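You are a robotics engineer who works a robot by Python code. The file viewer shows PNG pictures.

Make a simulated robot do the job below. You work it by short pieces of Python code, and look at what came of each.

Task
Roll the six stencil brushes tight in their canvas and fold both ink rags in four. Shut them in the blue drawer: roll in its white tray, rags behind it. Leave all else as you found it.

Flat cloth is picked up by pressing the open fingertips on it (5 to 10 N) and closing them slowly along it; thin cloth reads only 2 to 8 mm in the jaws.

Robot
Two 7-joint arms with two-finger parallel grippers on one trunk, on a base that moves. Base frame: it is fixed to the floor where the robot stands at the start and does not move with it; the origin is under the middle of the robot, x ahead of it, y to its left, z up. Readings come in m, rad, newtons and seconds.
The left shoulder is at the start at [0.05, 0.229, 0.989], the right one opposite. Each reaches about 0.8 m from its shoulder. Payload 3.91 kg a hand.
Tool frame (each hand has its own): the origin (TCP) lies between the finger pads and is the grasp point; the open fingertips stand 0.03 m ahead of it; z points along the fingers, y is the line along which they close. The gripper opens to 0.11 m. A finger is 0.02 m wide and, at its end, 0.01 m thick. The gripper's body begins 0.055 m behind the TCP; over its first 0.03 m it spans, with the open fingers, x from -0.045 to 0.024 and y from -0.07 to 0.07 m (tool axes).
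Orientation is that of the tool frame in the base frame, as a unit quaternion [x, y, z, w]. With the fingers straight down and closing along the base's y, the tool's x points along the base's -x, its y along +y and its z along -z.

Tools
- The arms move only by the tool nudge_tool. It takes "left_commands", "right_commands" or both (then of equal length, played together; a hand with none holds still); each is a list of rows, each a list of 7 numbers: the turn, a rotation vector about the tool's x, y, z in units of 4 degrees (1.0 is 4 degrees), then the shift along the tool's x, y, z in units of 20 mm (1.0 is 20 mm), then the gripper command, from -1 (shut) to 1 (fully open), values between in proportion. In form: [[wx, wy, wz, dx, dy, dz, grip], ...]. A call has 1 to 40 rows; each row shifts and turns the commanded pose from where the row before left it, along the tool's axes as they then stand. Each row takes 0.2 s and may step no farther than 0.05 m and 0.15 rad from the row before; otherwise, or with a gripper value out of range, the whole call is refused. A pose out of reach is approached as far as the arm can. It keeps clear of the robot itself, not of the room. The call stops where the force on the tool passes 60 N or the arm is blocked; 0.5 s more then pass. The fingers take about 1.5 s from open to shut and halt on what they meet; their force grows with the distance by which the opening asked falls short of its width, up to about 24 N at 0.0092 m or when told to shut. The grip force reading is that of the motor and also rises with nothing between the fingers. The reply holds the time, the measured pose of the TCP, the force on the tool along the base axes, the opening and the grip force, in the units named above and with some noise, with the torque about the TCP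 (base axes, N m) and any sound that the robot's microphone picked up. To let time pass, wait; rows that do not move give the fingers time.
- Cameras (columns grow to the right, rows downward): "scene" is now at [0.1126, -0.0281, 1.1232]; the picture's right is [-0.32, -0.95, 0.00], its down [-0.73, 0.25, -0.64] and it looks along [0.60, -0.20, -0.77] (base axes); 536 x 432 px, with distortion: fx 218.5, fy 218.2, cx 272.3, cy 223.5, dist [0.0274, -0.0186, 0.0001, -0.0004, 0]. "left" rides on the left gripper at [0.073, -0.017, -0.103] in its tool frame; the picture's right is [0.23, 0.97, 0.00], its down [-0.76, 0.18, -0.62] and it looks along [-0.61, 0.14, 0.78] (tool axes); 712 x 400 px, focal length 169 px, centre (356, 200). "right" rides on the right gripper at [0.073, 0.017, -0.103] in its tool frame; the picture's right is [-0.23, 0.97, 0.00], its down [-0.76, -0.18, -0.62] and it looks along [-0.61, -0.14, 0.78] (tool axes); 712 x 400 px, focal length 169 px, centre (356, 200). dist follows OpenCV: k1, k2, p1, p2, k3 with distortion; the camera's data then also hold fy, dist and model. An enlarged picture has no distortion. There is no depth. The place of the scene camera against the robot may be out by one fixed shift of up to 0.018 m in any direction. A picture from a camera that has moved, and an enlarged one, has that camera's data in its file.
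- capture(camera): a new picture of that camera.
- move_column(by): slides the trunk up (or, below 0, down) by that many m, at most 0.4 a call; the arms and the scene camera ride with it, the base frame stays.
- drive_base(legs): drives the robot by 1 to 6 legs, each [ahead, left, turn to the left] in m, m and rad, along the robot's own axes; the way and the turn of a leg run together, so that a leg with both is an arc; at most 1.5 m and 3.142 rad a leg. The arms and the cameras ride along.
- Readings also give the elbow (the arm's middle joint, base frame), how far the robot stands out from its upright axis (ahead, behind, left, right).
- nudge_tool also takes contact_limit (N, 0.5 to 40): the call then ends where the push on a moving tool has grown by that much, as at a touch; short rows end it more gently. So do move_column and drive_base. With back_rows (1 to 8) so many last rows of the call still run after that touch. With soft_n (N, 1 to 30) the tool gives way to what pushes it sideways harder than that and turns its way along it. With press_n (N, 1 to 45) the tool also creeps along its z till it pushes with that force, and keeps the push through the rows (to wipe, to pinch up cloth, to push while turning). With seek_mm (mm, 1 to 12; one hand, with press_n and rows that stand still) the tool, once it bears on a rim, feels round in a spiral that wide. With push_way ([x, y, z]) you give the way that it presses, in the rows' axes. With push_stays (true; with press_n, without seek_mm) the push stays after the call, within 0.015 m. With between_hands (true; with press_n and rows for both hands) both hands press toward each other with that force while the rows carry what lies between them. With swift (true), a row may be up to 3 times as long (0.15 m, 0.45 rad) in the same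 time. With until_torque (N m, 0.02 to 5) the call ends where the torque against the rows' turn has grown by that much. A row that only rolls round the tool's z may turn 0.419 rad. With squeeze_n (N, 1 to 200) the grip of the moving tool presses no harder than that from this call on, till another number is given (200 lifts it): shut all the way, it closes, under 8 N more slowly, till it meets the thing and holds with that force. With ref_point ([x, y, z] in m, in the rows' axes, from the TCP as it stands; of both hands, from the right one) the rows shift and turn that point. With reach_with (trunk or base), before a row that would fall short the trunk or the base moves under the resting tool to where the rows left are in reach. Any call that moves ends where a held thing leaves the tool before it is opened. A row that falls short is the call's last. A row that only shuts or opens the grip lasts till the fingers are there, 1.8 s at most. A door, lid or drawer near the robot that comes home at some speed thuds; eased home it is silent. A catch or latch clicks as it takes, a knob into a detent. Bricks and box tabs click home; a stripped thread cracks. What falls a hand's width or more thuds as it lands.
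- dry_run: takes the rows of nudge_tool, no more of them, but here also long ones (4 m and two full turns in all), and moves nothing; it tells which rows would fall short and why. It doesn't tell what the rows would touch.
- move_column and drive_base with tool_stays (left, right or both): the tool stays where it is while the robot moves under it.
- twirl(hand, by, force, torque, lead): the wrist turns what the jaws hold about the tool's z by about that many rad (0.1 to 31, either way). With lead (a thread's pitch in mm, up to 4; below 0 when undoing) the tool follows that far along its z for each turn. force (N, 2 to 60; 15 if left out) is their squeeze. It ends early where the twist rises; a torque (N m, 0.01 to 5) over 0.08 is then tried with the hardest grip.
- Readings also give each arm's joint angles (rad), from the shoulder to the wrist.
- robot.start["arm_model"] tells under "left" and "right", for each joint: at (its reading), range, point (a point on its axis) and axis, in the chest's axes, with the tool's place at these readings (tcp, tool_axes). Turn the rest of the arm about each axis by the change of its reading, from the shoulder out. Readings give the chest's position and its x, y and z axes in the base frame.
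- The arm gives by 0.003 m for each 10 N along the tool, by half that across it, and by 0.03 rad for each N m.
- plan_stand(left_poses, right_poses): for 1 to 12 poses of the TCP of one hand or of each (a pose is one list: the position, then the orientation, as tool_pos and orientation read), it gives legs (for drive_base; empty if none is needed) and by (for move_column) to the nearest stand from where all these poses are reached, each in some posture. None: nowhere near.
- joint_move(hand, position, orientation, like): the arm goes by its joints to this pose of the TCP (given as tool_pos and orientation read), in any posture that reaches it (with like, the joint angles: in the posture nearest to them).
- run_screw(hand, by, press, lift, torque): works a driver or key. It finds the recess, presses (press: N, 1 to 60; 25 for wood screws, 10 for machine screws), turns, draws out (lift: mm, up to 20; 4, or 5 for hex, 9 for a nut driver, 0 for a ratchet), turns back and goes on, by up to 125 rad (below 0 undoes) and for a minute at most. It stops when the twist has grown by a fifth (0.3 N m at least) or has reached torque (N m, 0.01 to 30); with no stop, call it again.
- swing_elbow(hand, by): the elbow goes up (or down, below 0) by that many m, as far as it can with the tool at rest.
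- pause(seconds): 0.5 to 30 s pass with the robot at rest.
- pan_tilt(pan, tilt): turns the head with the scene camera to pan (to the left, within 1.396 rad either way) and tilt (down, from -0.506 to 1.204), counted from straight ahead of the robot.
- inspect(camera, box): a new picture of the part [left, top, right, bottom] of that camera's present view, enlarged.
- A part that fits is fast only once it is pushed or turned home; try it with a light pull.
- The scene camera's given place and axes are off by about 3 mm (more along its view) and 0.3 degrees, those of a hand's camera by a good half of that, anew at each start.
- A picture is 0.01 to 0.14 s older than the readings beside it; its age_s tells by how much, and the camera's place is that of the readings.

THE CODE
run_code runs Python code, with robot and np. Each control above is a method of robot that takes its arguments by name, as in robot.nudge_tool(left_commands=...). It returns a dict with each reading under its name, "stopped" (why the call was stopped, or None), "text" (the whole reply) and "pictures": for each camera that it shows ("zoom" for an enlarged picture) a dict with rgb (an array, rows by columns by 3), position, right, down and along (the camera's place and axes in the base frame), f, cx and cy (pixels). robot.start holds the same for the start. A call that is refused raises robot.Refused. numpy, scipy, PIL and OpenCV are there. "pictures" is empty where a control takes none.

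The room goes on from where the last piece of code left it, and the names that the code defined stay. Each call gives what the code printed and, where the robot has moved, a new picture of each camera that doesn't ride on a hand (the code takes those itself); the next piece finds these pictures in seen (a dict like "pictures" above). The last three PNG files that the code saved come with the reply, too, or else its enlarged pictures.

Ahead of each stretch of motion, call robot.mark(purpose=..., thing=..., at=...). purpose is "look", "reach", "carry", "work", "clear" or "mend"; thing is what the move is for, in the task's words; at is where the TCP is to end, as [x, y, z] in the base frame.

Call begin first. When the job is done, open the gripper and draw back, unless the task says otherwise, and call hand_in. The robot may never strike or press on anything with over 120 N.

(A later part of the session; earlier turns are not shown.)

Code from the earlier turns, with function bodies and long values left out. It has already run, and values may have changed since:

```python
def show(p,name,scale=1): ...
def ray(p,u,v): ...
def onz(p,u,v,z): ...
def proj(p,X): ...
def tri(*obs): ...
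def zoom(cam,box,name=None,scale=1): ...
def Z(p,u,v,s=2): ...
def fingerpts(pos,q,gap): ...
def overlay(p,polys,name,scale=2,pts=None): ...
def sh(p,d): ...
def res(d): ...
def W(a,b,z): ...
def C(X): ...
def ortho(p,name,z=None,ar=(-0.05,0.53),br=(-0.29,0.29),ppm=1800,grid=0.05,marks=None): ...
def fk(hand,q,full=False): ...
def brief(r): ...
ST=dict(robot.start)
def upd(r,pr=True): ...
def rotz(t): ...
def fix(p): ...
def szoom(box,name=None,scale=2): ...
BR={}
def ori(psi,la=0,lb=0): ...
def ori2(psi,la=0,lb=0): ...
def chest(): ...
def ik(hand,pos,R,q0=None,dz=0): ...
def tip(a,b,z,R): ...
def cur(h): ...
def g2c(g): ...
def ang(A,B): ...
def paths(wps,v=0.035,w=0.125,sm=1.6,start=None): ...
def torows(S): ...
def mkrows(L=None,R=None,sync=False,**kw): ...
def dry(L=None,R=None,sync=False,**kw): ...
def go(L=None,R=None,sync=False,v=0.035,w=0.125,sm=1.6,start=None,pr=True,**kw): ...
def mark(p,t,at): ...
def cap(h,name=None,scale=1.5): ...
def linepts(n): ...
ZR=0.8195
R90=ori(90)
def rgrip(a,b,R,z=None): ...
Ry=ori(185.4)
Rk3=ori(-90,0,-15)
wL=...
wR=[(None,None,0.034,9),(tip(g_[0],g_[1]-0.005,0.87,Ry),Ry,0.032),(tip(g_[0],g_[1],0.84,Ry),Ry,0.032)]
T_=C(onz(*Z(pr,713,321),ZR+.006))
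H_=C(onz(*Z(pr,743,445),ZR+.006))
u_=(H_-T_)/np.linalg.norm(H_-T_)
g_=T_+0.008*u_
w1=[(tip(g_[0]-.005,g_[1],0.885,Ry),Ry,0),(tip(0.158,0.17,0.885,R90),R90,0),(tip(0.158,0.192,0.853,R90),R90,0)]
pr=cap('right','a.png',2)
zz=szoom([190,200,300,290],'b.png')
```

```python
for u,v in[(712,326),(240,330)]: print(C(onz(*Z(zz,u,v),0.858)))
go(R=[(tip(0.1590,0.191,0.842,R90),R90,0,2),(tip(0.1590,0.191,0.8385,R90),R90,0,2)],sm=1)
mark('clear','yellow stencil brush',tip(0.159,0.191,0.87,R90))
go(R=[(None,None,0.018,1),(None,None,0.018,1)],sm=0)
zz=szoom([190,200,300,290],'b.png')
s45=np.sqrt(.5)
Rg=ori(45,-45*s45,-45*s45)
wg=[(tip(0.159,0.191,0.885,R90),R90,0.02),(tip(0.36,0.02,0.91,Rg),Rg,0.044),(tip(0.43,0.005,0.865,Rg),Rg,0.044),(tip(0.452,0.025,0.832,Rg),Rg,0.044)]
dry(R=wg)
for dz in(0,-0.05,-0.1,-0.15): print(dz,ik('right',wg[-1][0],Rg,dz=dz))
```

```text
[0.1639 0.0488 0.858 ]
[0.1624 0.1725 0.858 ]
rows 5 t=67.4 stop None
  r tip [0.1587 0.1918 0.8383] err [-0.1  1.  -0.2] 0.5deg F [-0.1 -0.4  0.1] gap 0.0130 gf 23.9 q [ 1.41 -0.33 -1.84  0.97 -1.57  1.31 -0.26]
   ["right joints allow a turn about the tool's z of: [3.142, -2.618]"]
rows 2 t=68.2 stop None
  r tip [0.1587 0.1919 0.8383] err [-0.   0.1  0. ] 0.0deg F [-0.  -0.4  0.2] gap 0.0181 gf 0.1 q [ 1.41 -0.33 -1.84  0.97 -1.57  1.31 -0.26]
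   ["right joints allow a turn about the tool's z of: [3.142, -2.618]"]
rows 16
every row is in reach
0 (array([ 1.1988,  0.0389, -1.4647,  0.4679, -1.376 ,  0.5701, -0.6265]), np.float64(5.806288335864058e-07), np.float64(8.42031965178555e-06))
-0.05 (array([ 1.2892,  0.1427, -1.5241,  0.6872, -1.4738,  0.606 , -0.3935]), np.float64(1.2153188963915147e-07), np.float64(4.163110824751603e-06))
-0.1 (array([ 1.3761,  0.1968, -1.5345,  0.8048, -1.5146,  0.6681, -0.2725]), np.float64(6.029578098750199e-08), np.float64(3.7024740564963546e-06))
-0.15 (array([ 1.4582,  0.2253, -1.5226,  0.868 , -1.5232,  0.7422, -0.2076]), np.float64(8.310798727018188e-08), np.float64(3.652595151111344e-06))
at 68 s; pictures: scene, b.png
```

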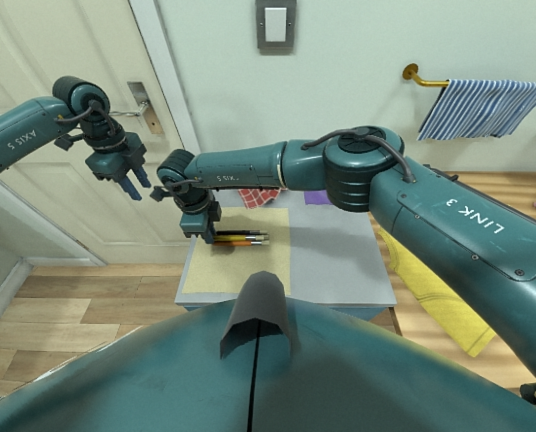

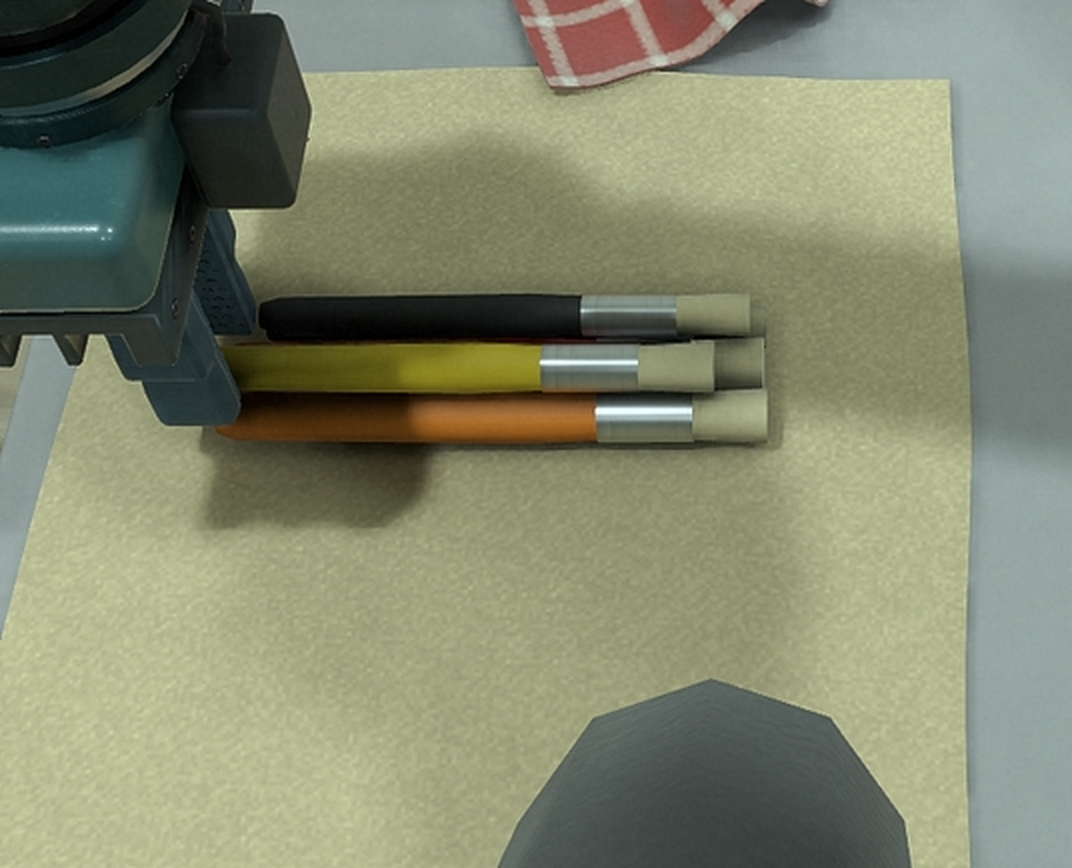

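```python
mark('reach','green stencil brush',tip(0.438,0.01,0.852,Rg))
go(R=[(tip(0.159,0.191,0.885,R90),R90,0.02),(tip(0.37,0.0,0.905,Rg),Rg,0.044),(tip(0.438,0.012,0.852,Rg),Rg,0.044)])
pr=cap('right');overlay(pr,[linepts('green')],'a.png',2);zz=szoom([200,140,360,270],'b.png')
```

```text
rows 15 t=71.6 stop None
  r tip [0.4376 0.0101 0.8511] err [-0.3 -1.8 -0.8] 0.3deg F [-0.4  0.1 -0.1] gap 0.0443 gf 0.2 q [ 1.24  0.21 -1.54  0.77 -1.51  0.56 -0.37]
   ["right joints allow a turn about the tool's z of: [3.316, -2.618]"]
at 72 s; pictures: scene, a.png, b.png
```

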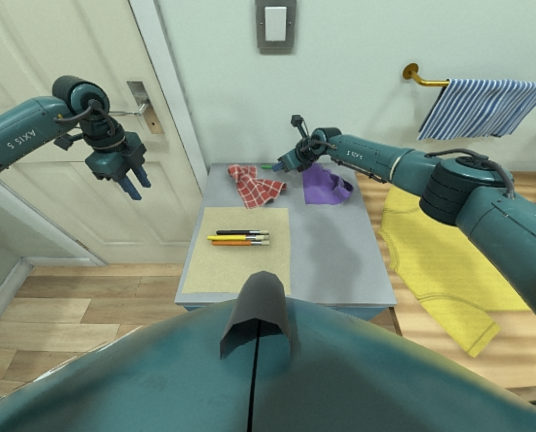

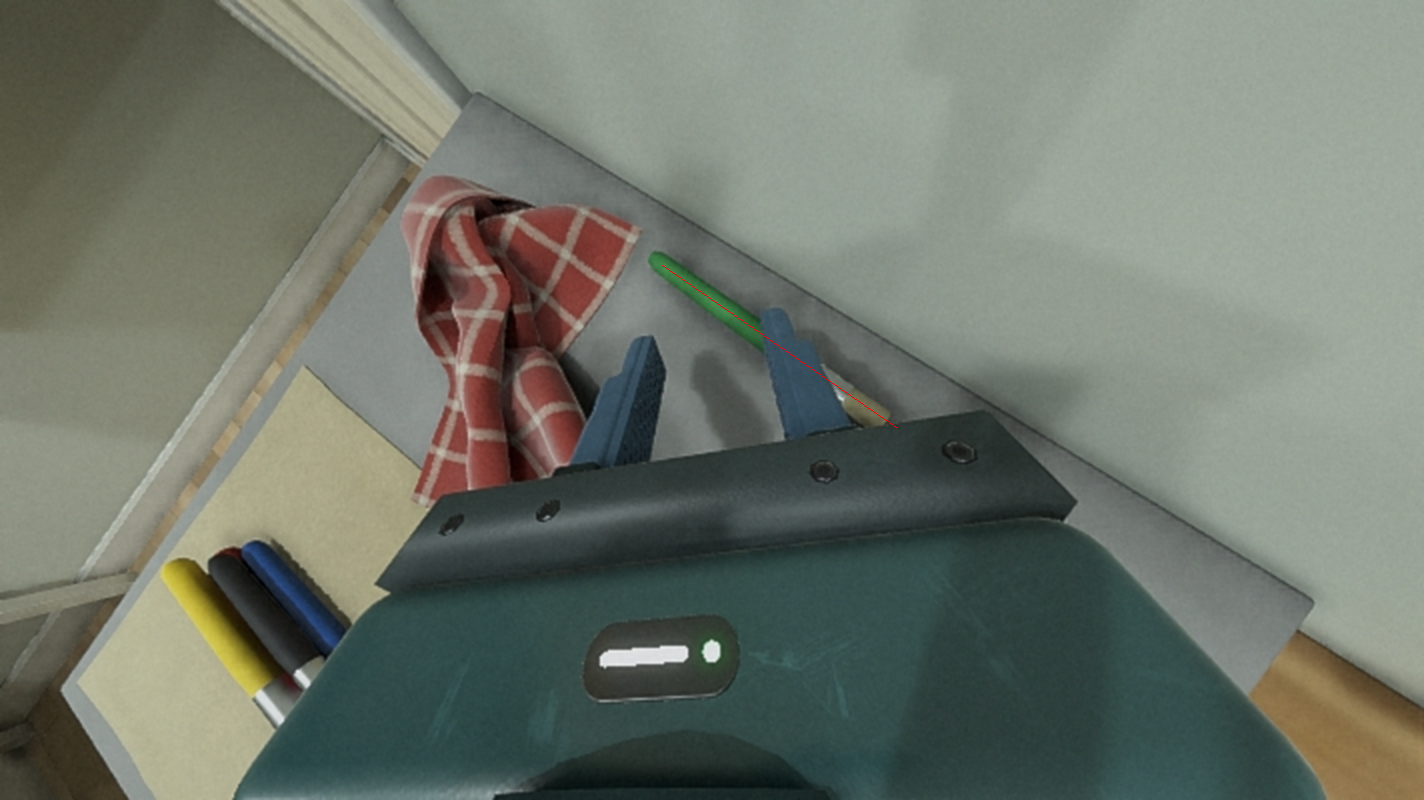

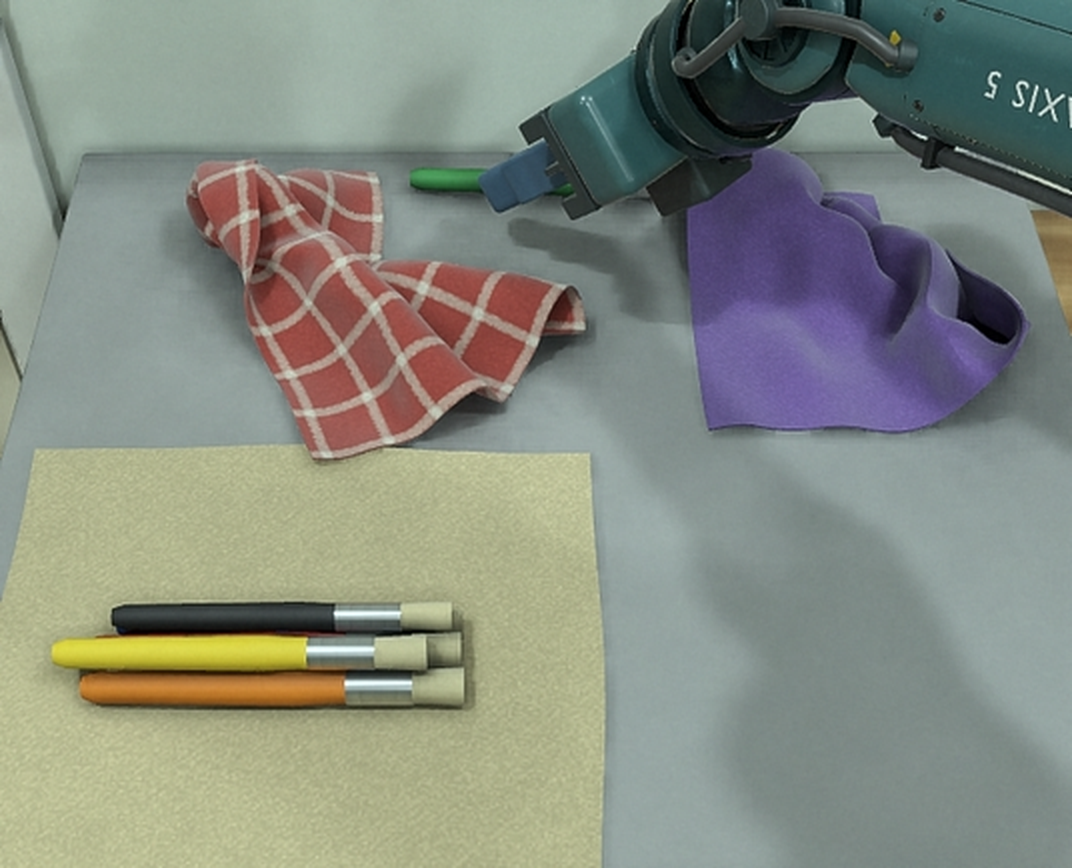

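```python
for z0 in(0.819,0.822):
  print([C(onz(*Z(pr,u,v),z0+.0065)) for u,v in[(652,257),(886,420)]],[C(onz(*Z(pr,u,v),z0)) for u,v in[(476,92),(800,285),(1312,600)]])
print(C(tri(Z(pr,652,257),Z(zz,411,179))[0]),C(tri(Z(pr,641,227),Z(zz,376,172))[0]))
p,Rm=cur('right');print(np.array([[C(x) for x in f] for f in fingerpts(p,ST['right_orientation'],0.044)]))
```

```text
[array([0.4627, 0.0755, 0.8255]), array([ 0.4565, -0.0728,  0.8255])] [array([0.4948, 0.255 , 0.819 ]), array([ 0.4935, -0.0007,  0.819 ]), array([ 0.4888, -0.2429,  0.819 ])]
[array([0.4619, 0.0736, 0.8285]), array([ 0.4558, -0.0721,  0.8285])] [array([0.4936, 0.2502, 0.822 ]), array([ 0.4923, -0.0012,  0.822 ]), array([ 0.4877, -0.2394,  0.822 ])]
[0.459  0.0672 0.833 ] [0.4707 0.0858 0.8284]
[[[ 0.4171  0.0207  0.8441]
  [ 0.4271  0.0307  0.8581]
  [ 0.4201  0.0378  0.8581]
  [ 0.41    0.0278  0.8441]]

 [[ 0.4481 -0.0105  0.844 ]
  [ 0.4582 -0.0004  0.8581]
  [ 0.4653 -0.0075  0.8581]
  [ 0.4552 -0.0176  0.844 ]]]
at 72 s; pictures: none, as the robot has not moved
```

```python
mark('reach','green stencil brush',tip(0.459,0.022,0.828,Rg))
go(R=[(tip(0.4585,0.022,0.847,Rg),Rg,0.044,3),(tip(0.459,0.022,0.834,Rg),Rg,0.044,3),(tip(0.458,0.022,0.822,Rg),Rg,0.044,6)],sm=1,contact_limit=2.5)
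pr=cap('right','a.png',2);zz=szoom([200,140,360,270],'b.png')
```

```text
rows 13 t=75.2 stop stopped in row 13 (right hand): the force on the tool changed by as much as was asked; the commanded pose now lies on the row's line, as far along as the tool got
  r tip [0.4573 0.0224 0.8237] err [-0.7  0.3  1.7] 0.2deg F [-0.5 -0.2  0.5] gap 0.0443 gf 0.2 q [ 1.19 -0.06 -1.35  0.26 -1.33  0.61 -0.82]
   ["right joints allow a turn about the tool's z of: [4.014, -2.094]", "stopped in row 13 (right hand): the force on the tool changed by as much as was asked; the commanded pose now lies on the row's line, as far along as the tool got"]
at 75 s; pictures: scene, a.png, b.png
```

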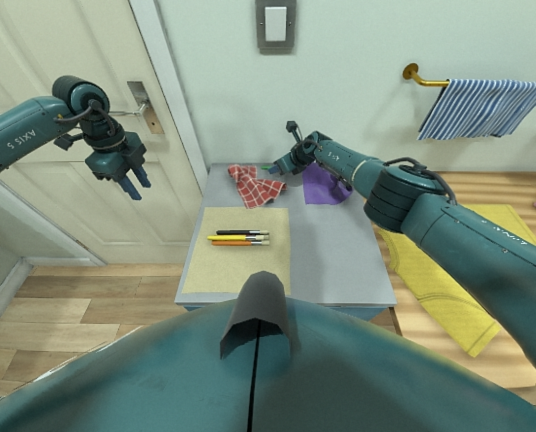

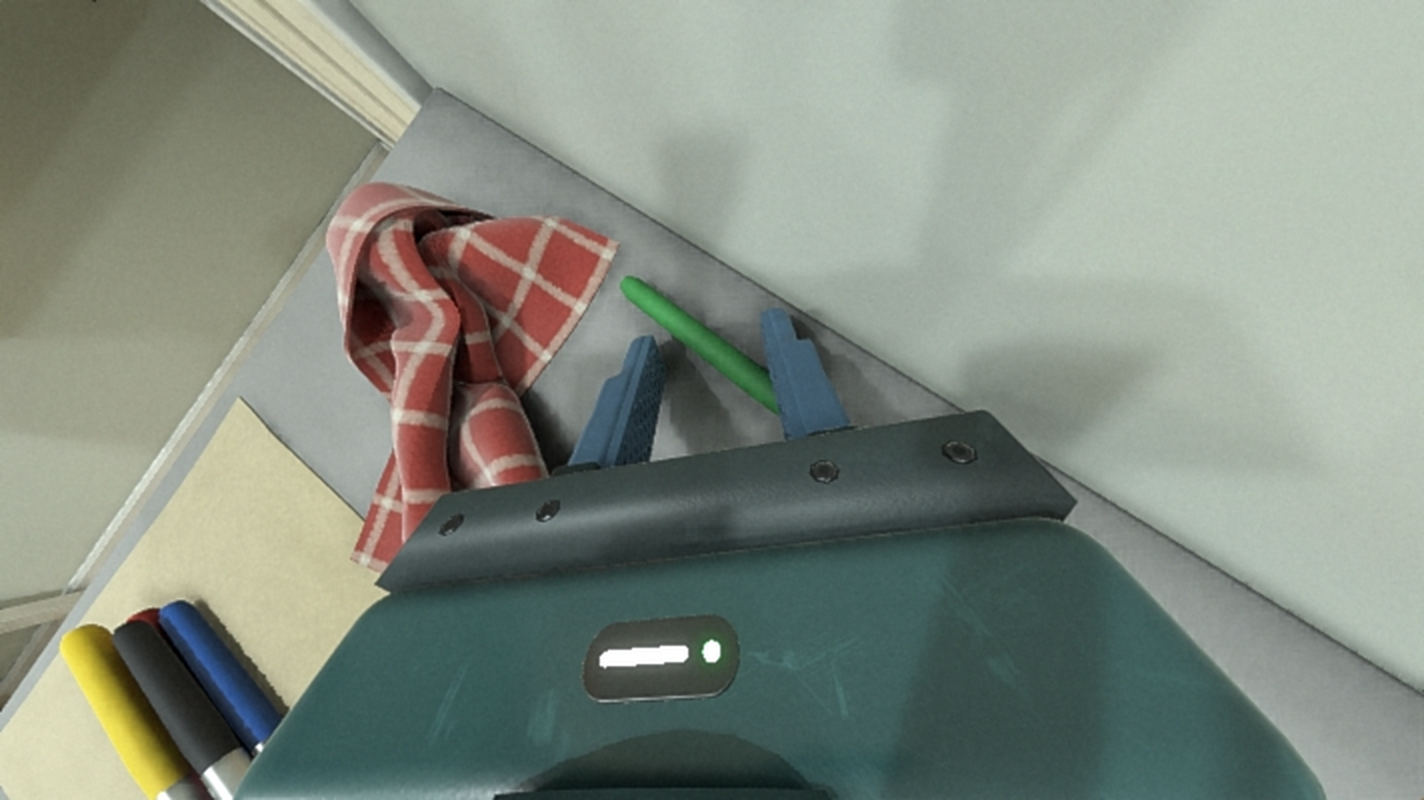

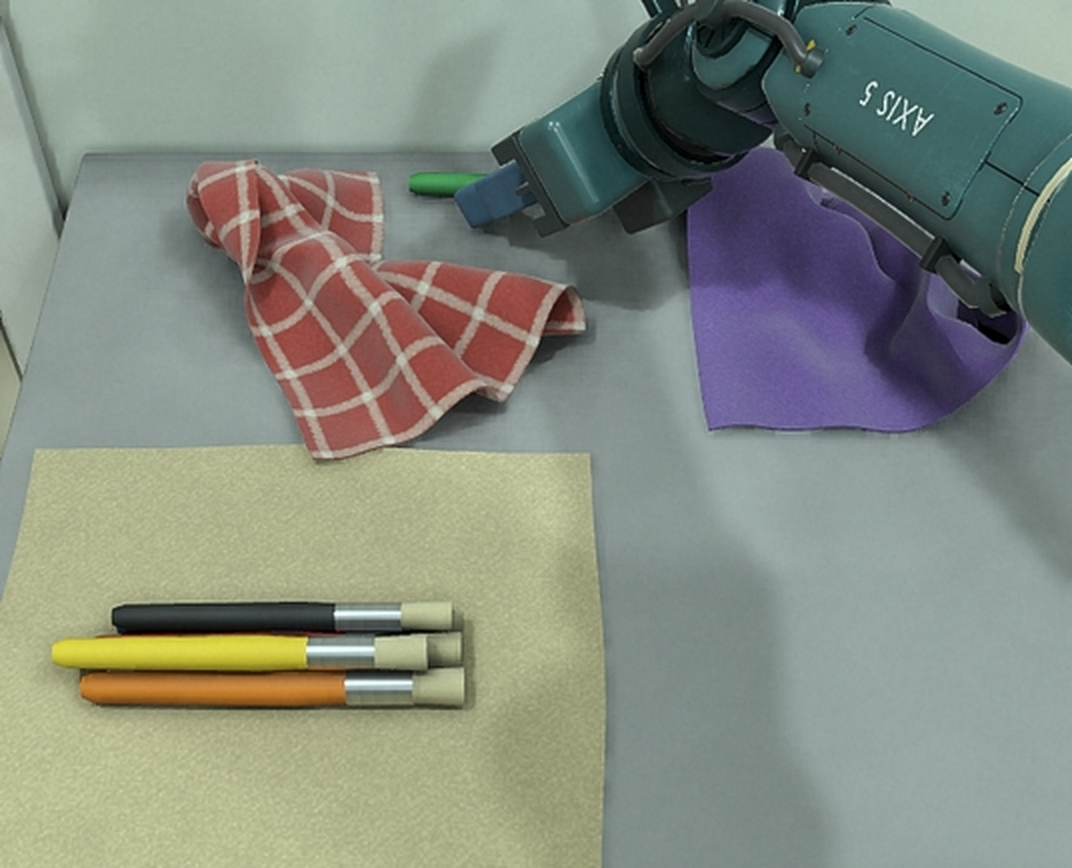

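```python
go(R=[(tip(0.453,0.022,0.8252,Rg),Rg,0.040,2),(tip(0.441,0.02,0.8252,Rg),Rg,0.016,8),(None,None,0.0,3)],sm=0)
pr=cap('right','a.png',2);zz=szoom([200,140,360,270],'b.png')
```

```text
rows 13 t=78.6 stop None
  r tip [0.4414 0.0194 0.8248] err [ 0.2 -0.6 -0.5] 0.4deg F [-0.2 -0.1 -0.3] gap 0.0122 gf 17.8 q [ 1.18  0.12 -1.49  0.62 -1.46  0.53 -0.51]
   ["right joints allow a turn about the tool's z of: [3.491, -2.443]"]
at 79 s; pictures: scene, a.png, b.png
```

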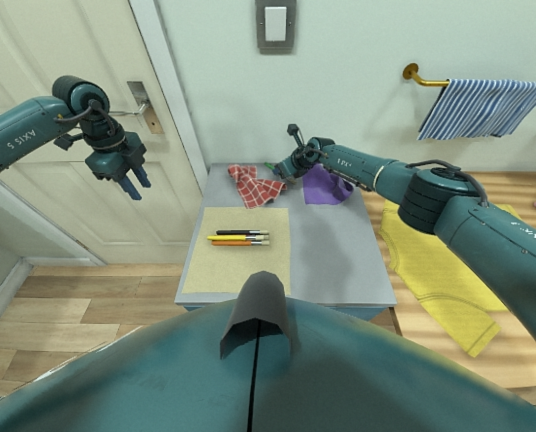

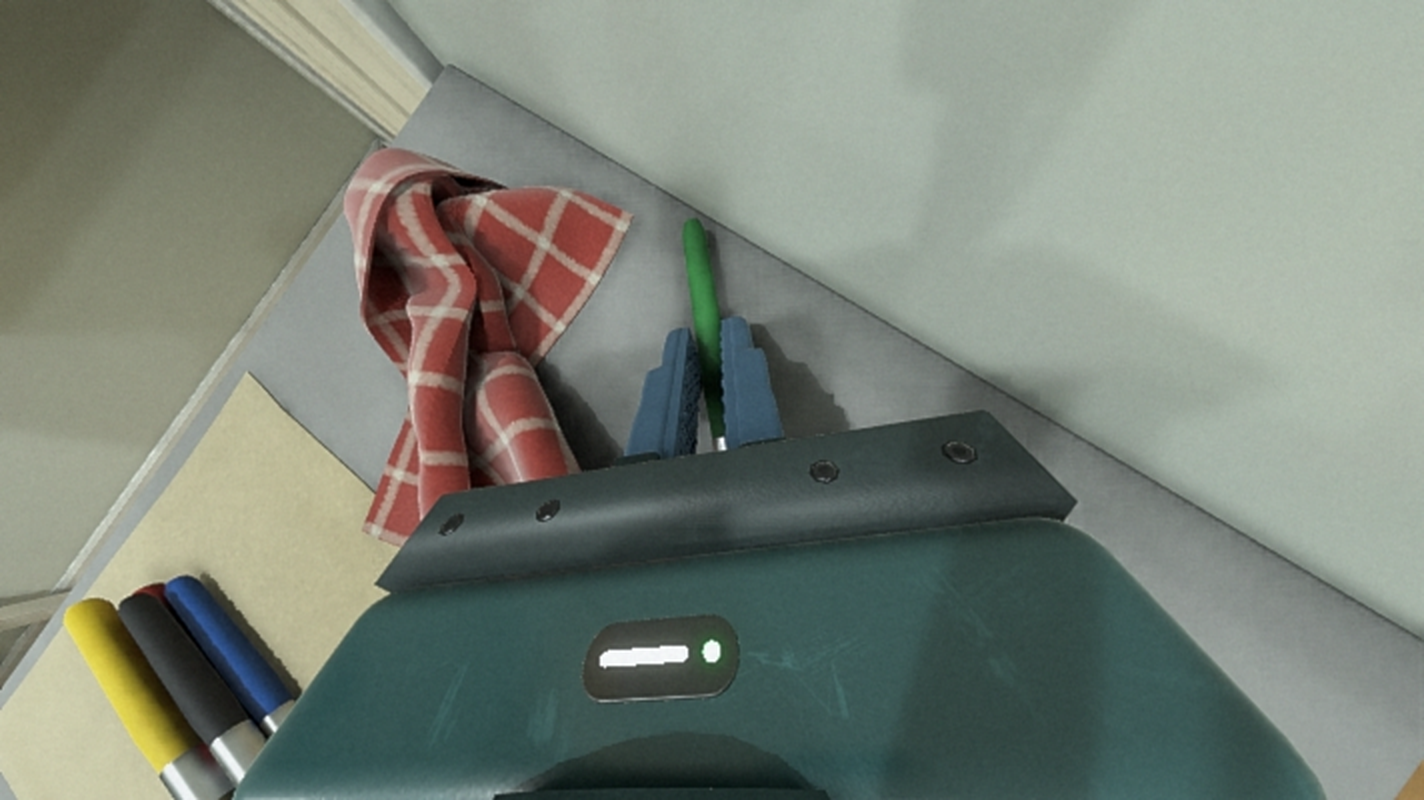

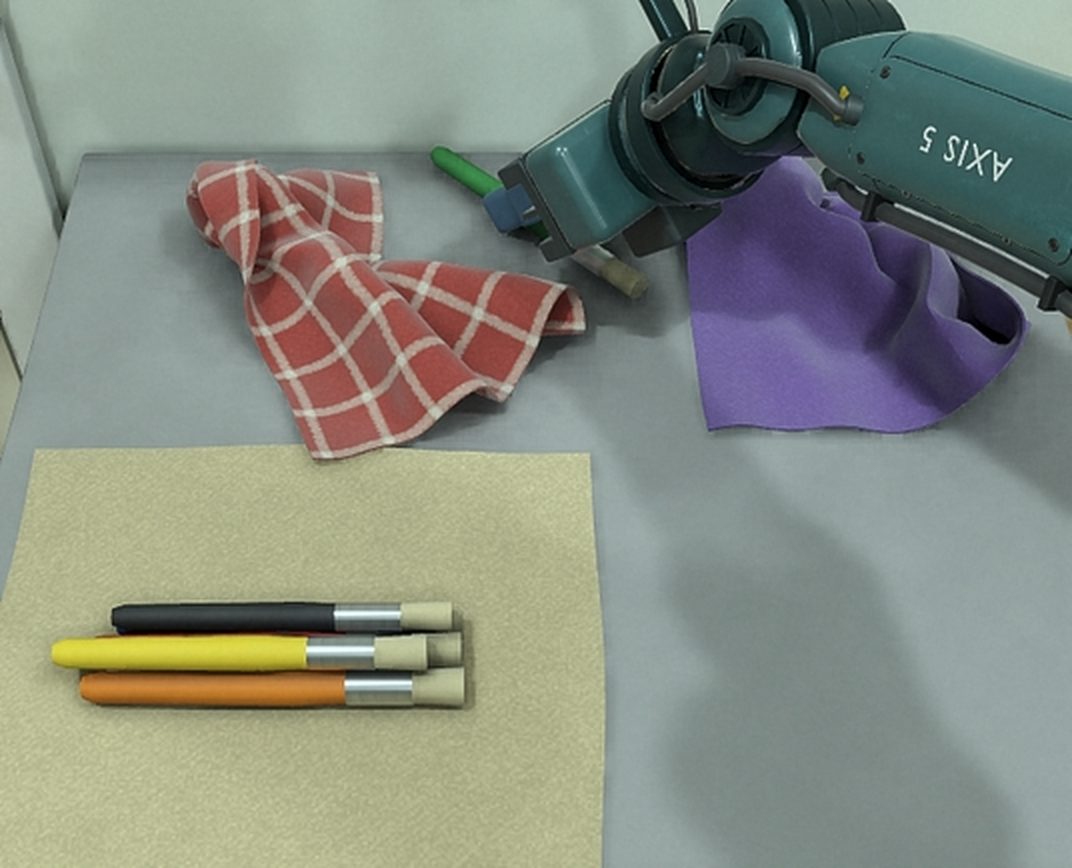

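```python
Rg2=ori2(90,7,-45)
mark('carry','green stencil brush',tip(0.170,0.128,0.853,Rg2))
go(R=[(tip(0.432,0.017,0.85,Rg),Rg,0,1.5),(tip(0.39,0.02,0.90,Rg),Rg,0),(tip(0.18,0.125,0.89,Rg2),Rg2,0),(tip(0.169,0.128,0.864,Rg2),Rg2,0)])
pr=cap('right','a.png',2);zz=szoom([190,200,300,290],'b.png')
```

```text
rows 13 t=81.6 stop None
  r tip [0.1687 0.1286 0.8643] err [-0.3  0.6  0.3] 0.2deg F [-0.3 -0.3  0. ] gap 0.0122 gf 17.8 q [ 1.2   0.37 -1.61  1.52 -1.38  0.74 -0.61]
   ["right joints allow a turn about the tool's z of: [4.887, -2.269]"]
at 82 s; pictures: scene, a.png, b.png
```

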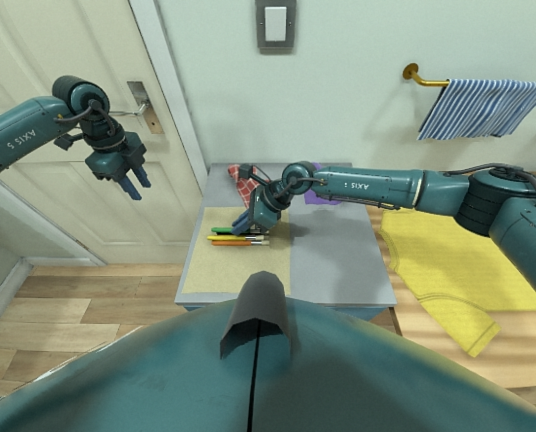

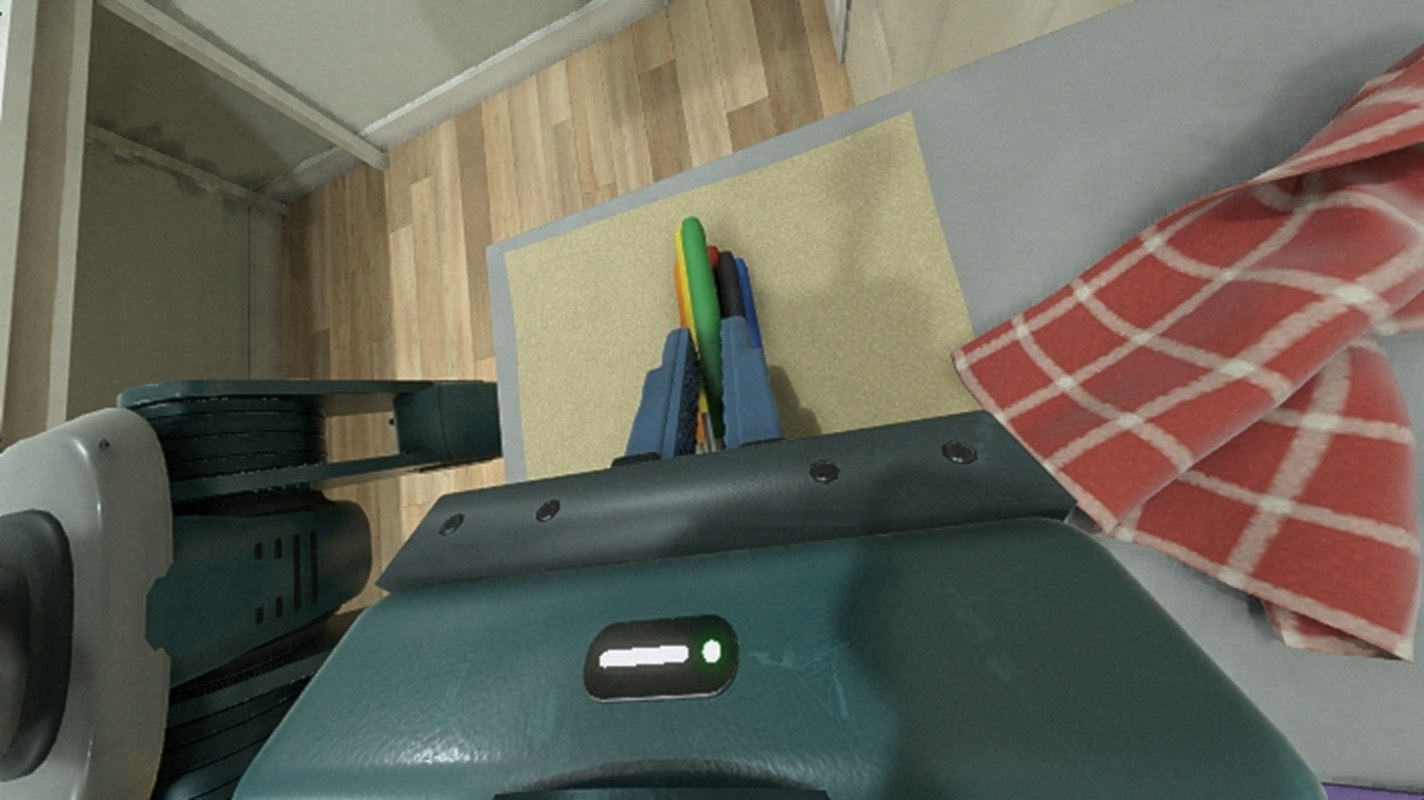

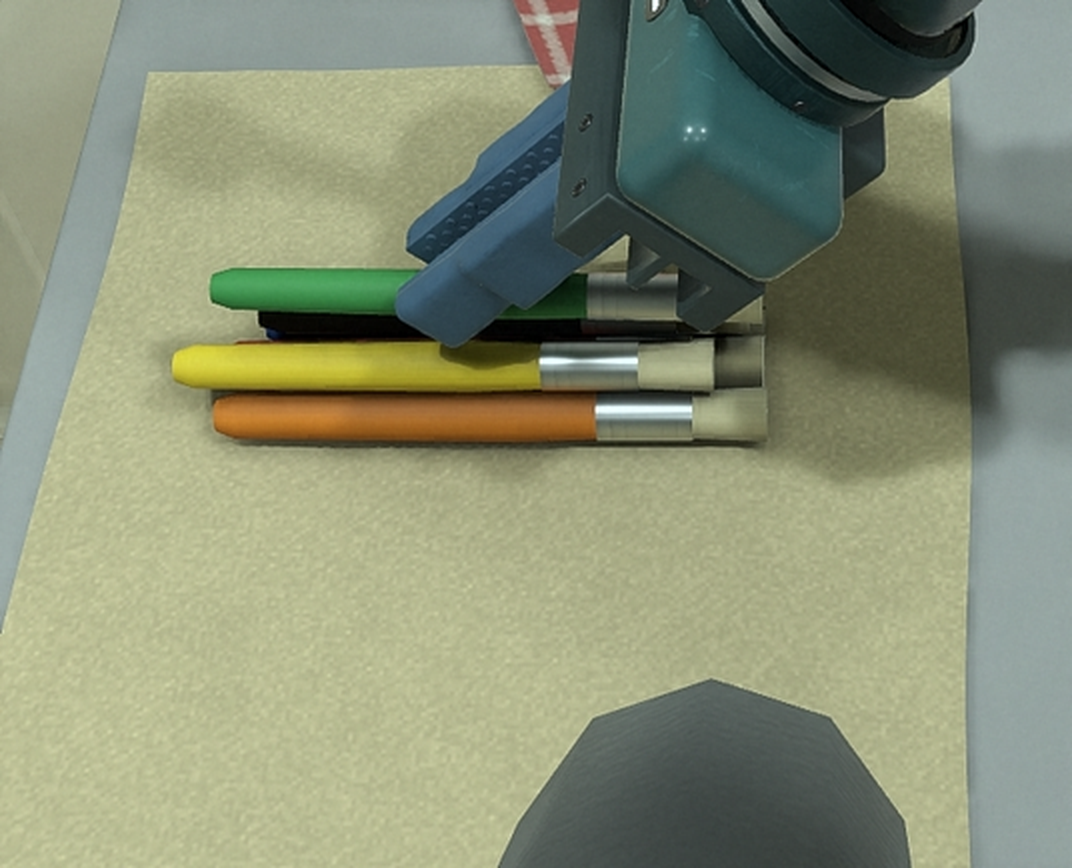

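```python
zr=zoom('right',[310,90,410,146],'a.png',1.5)
for n,a,b in[('green',(212,289),(691,222)),('black',(260,320),(726,256))]:
    print(n,[ (C(x[0]),x[1]) for x in [tri(Z(zz,*a),Z(pr,*b))]])
for z0 in (0.864,0.867,0.870): print([C(onz(*Z(zz,u,v),z0)) for u,v in[(212,289),(390,291),(587,296),(670,297)]])
print(C(onz(*Z(zz,540,367),0.842)),C(onz(*Z(zz,174,367),0.842)))
print(C(onz(*Z(pr,691,222),0.8655)),C(onz(*Z(pr,726,256),0.837)))
```

```text
green [(array([0.1688, 0.1811, 0.8702]), [0.0036, 0.0036])]
black [(array([0.1774, 0.176 , 0.843 ]), [0.0038, 0.0038])]
[array([0.1707, 0.1797, 0.864 ]), array([0.1702, 0.133 , 0.864 ]), array([0.1687, 0.0814, 0.864 ]), array([0.1684, 0.0597, 0.864 ])]
[array([0.1686, 0.1787, 0.867 ]), array([0.1681, 0.1323, 0.867 ]), array([0.1666, 0.081 , 0.867 ]), array([0.1663, 0.0594, 0.867 ])]
[array([0.1665, 0.1777, 0.87  ]), array([0.166 , 0.1316, 0.87  ]), array([0.1645, 0.0806, 0.87  ]), array([0.1642, 0.0592, 0.87  ])]
[0.1609 0.0952 0.842 ] [0.1607 0.1931 0.842 ]
[0.1684 0.1887 0.8655] [0.1773 0.1836 0.837 ]
at 82 s; pictures: a.png
```

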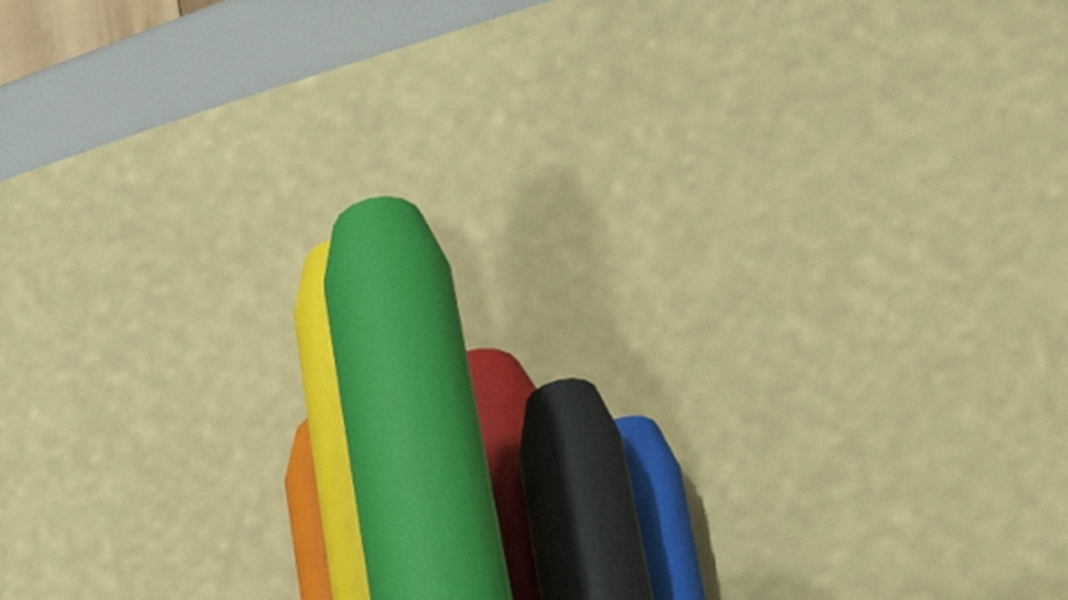

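```python
go(R=[(tip(0.1706,0.1275,0.854,Rg2),Rg2,0,2),(tip(0.1706,0.1275,0.8502,Rg2),Rg2,0,2)],sm=1)
mark('clear','green stencil brush',tip(0.17,0.12,0.88,Rg2))
go(R=[(None,None,0.017,1),(None,None,0.017,1)],sm=0)
pr=cap('right','a.png',2);zz=szoom([190,200,300,290],'b.png')
```

```text
rows 5 t=82.8 stop None
  r tip [0.1714 0.1276 0.8509] err [0.9 0.1 0.7] 0.1deg F [-0.3 -0.1  0. ] gap 0.0122 gf 18.0 q [ 1.17  0.36 -1.61  1.48 -1.37  0.73 -0.65]
   ["right joints allow a turn about the tool's z of: [4.887, -2.269]"]
rows 2 t=83.4 stop None
  r tip [0.1715 0.1274 0.8504] err [ 0.1 -0.2 -0.5] 0.2deg F [-0.3 -0.   0. ] gap 0.0170 gf 0.1 q [ 1.17  0.36 -1.61  1.48 -1.37  0.73 -0.65]
   ["right joints allow a turn about the tool's z of: [4.887, -2.269]"]
at 83 s; pictures: scene, a.png, b.png
```

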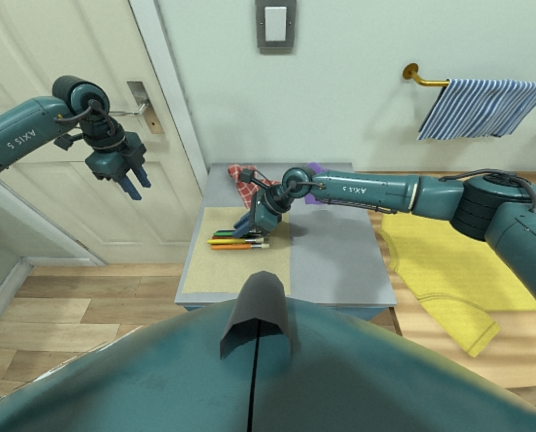

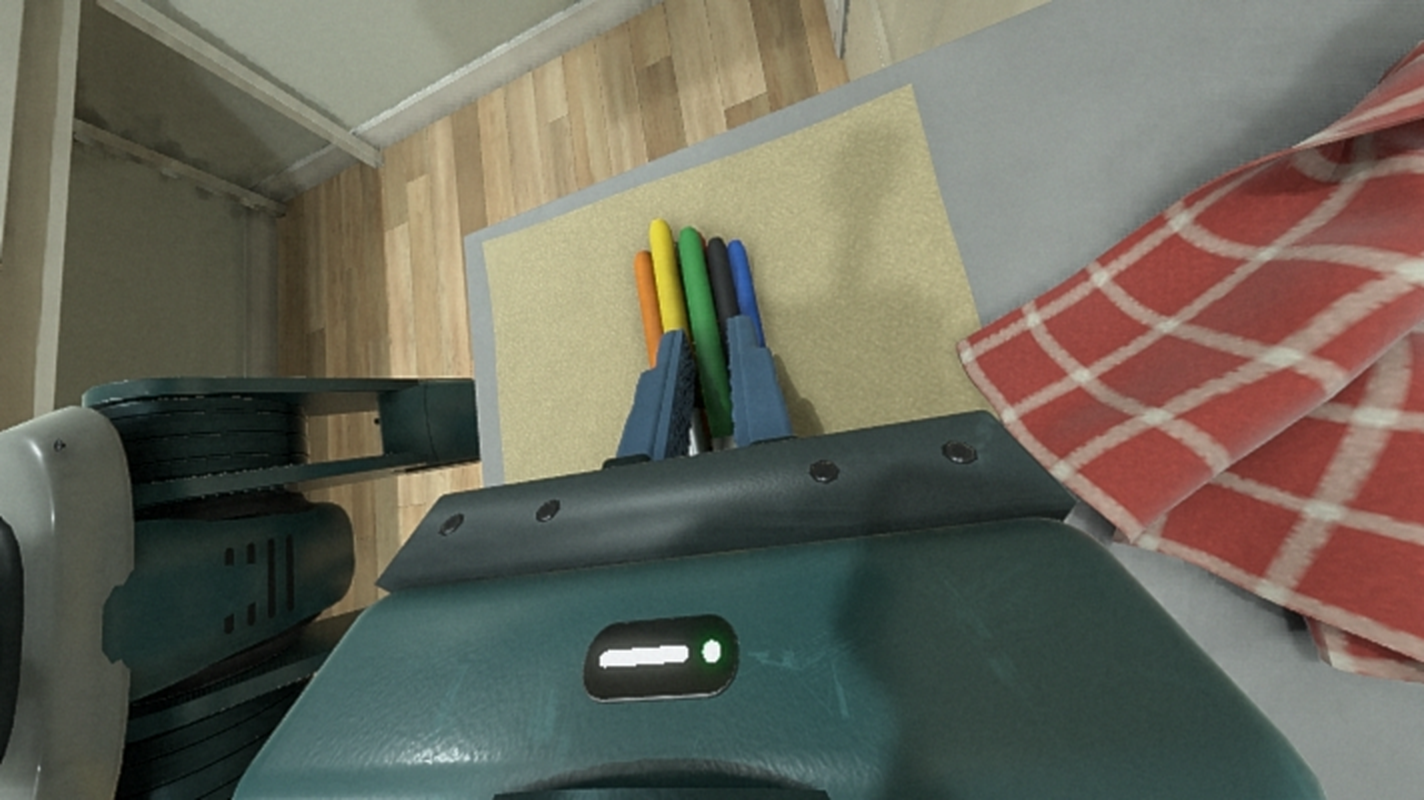

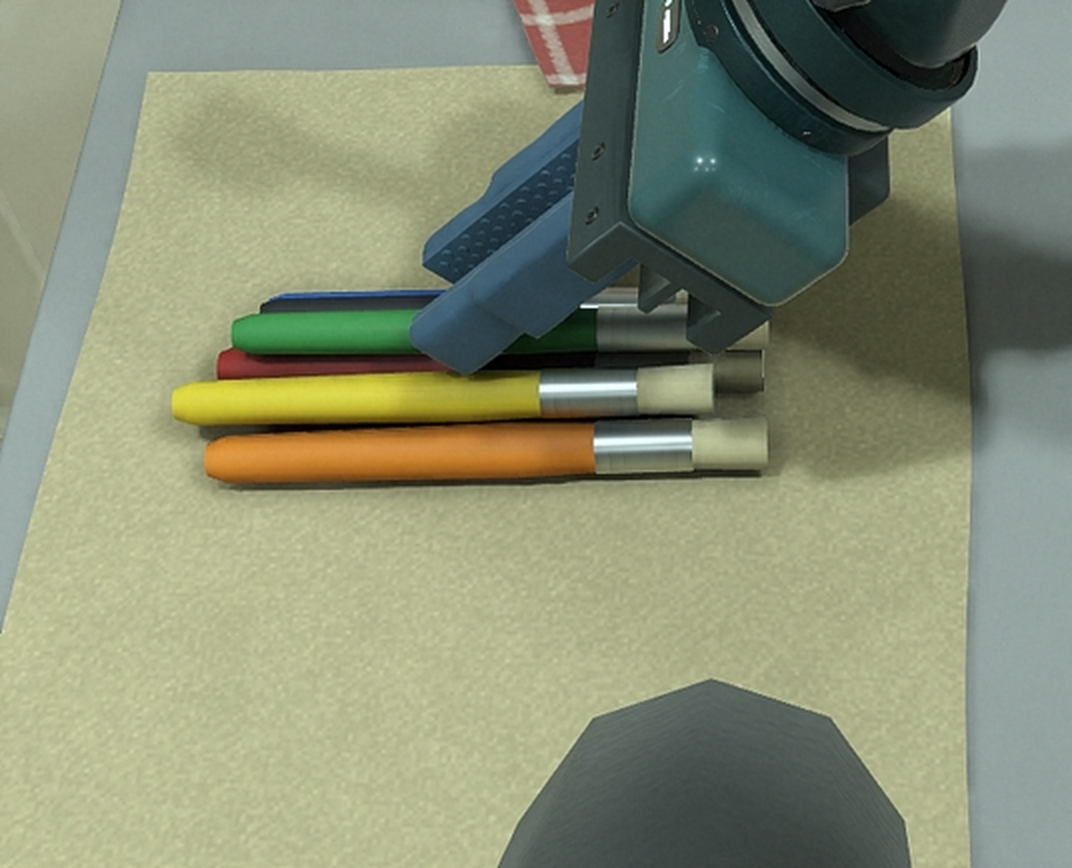

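```python
mark('reach','canvas: far edge',tip(0.259,0.02,0.835,R90))
wR=[(tip(0.175,0.105,0.885,Rg2),Rg2,0.02),(tip(0.25,0.02,0.88,R90),R90,0.03),(tip(0.257,0.02,0.836,R90),R90,0.03)]
wL=[(None,None,0.032,3),(tip(0.258,0.215,0.88,R90),R90,0.03),(tip(0.26,0.205,0.838,R90),R90,0.03)]
dry(wL,wR,sync=True)
go(wL,wR,sync=True)
pr=cap('right','a.png',2);pl=cap('left','b.png',2);zz=szoom([180,170,320,300],'c.png')
```

```text
rows 13
every row is in reach
rows 13 t=86.5 stop None
  l tip [0.2598 0.2046 0.8385] err [-0.1 -0.4  0.5] 0.2deg F [ 0.3 -0.1  0. ] gap 0.0311 gf 0.1 q [ 1.15  0.55 -1.33  1.38 -1.92  1.52  2.36]
  r tip [0.2569 0.0194 0.8357] err [-0.2 -0.6 -0.3] 0.3deg F [ 0.  -0.1  0. ] gap 0.0292 gf 0.0 q [ 1.46  0.12 -1.85  1.14 -1.55  1.25 -0.54]
   ["left joints allow a turn about the tool's z of: [5.411, -0.698]", "right joints allow a turn about the tool's z of: [3.491, -2.443]"]
at 86 s; pictures: scene, a.png, b.png, c.png
```

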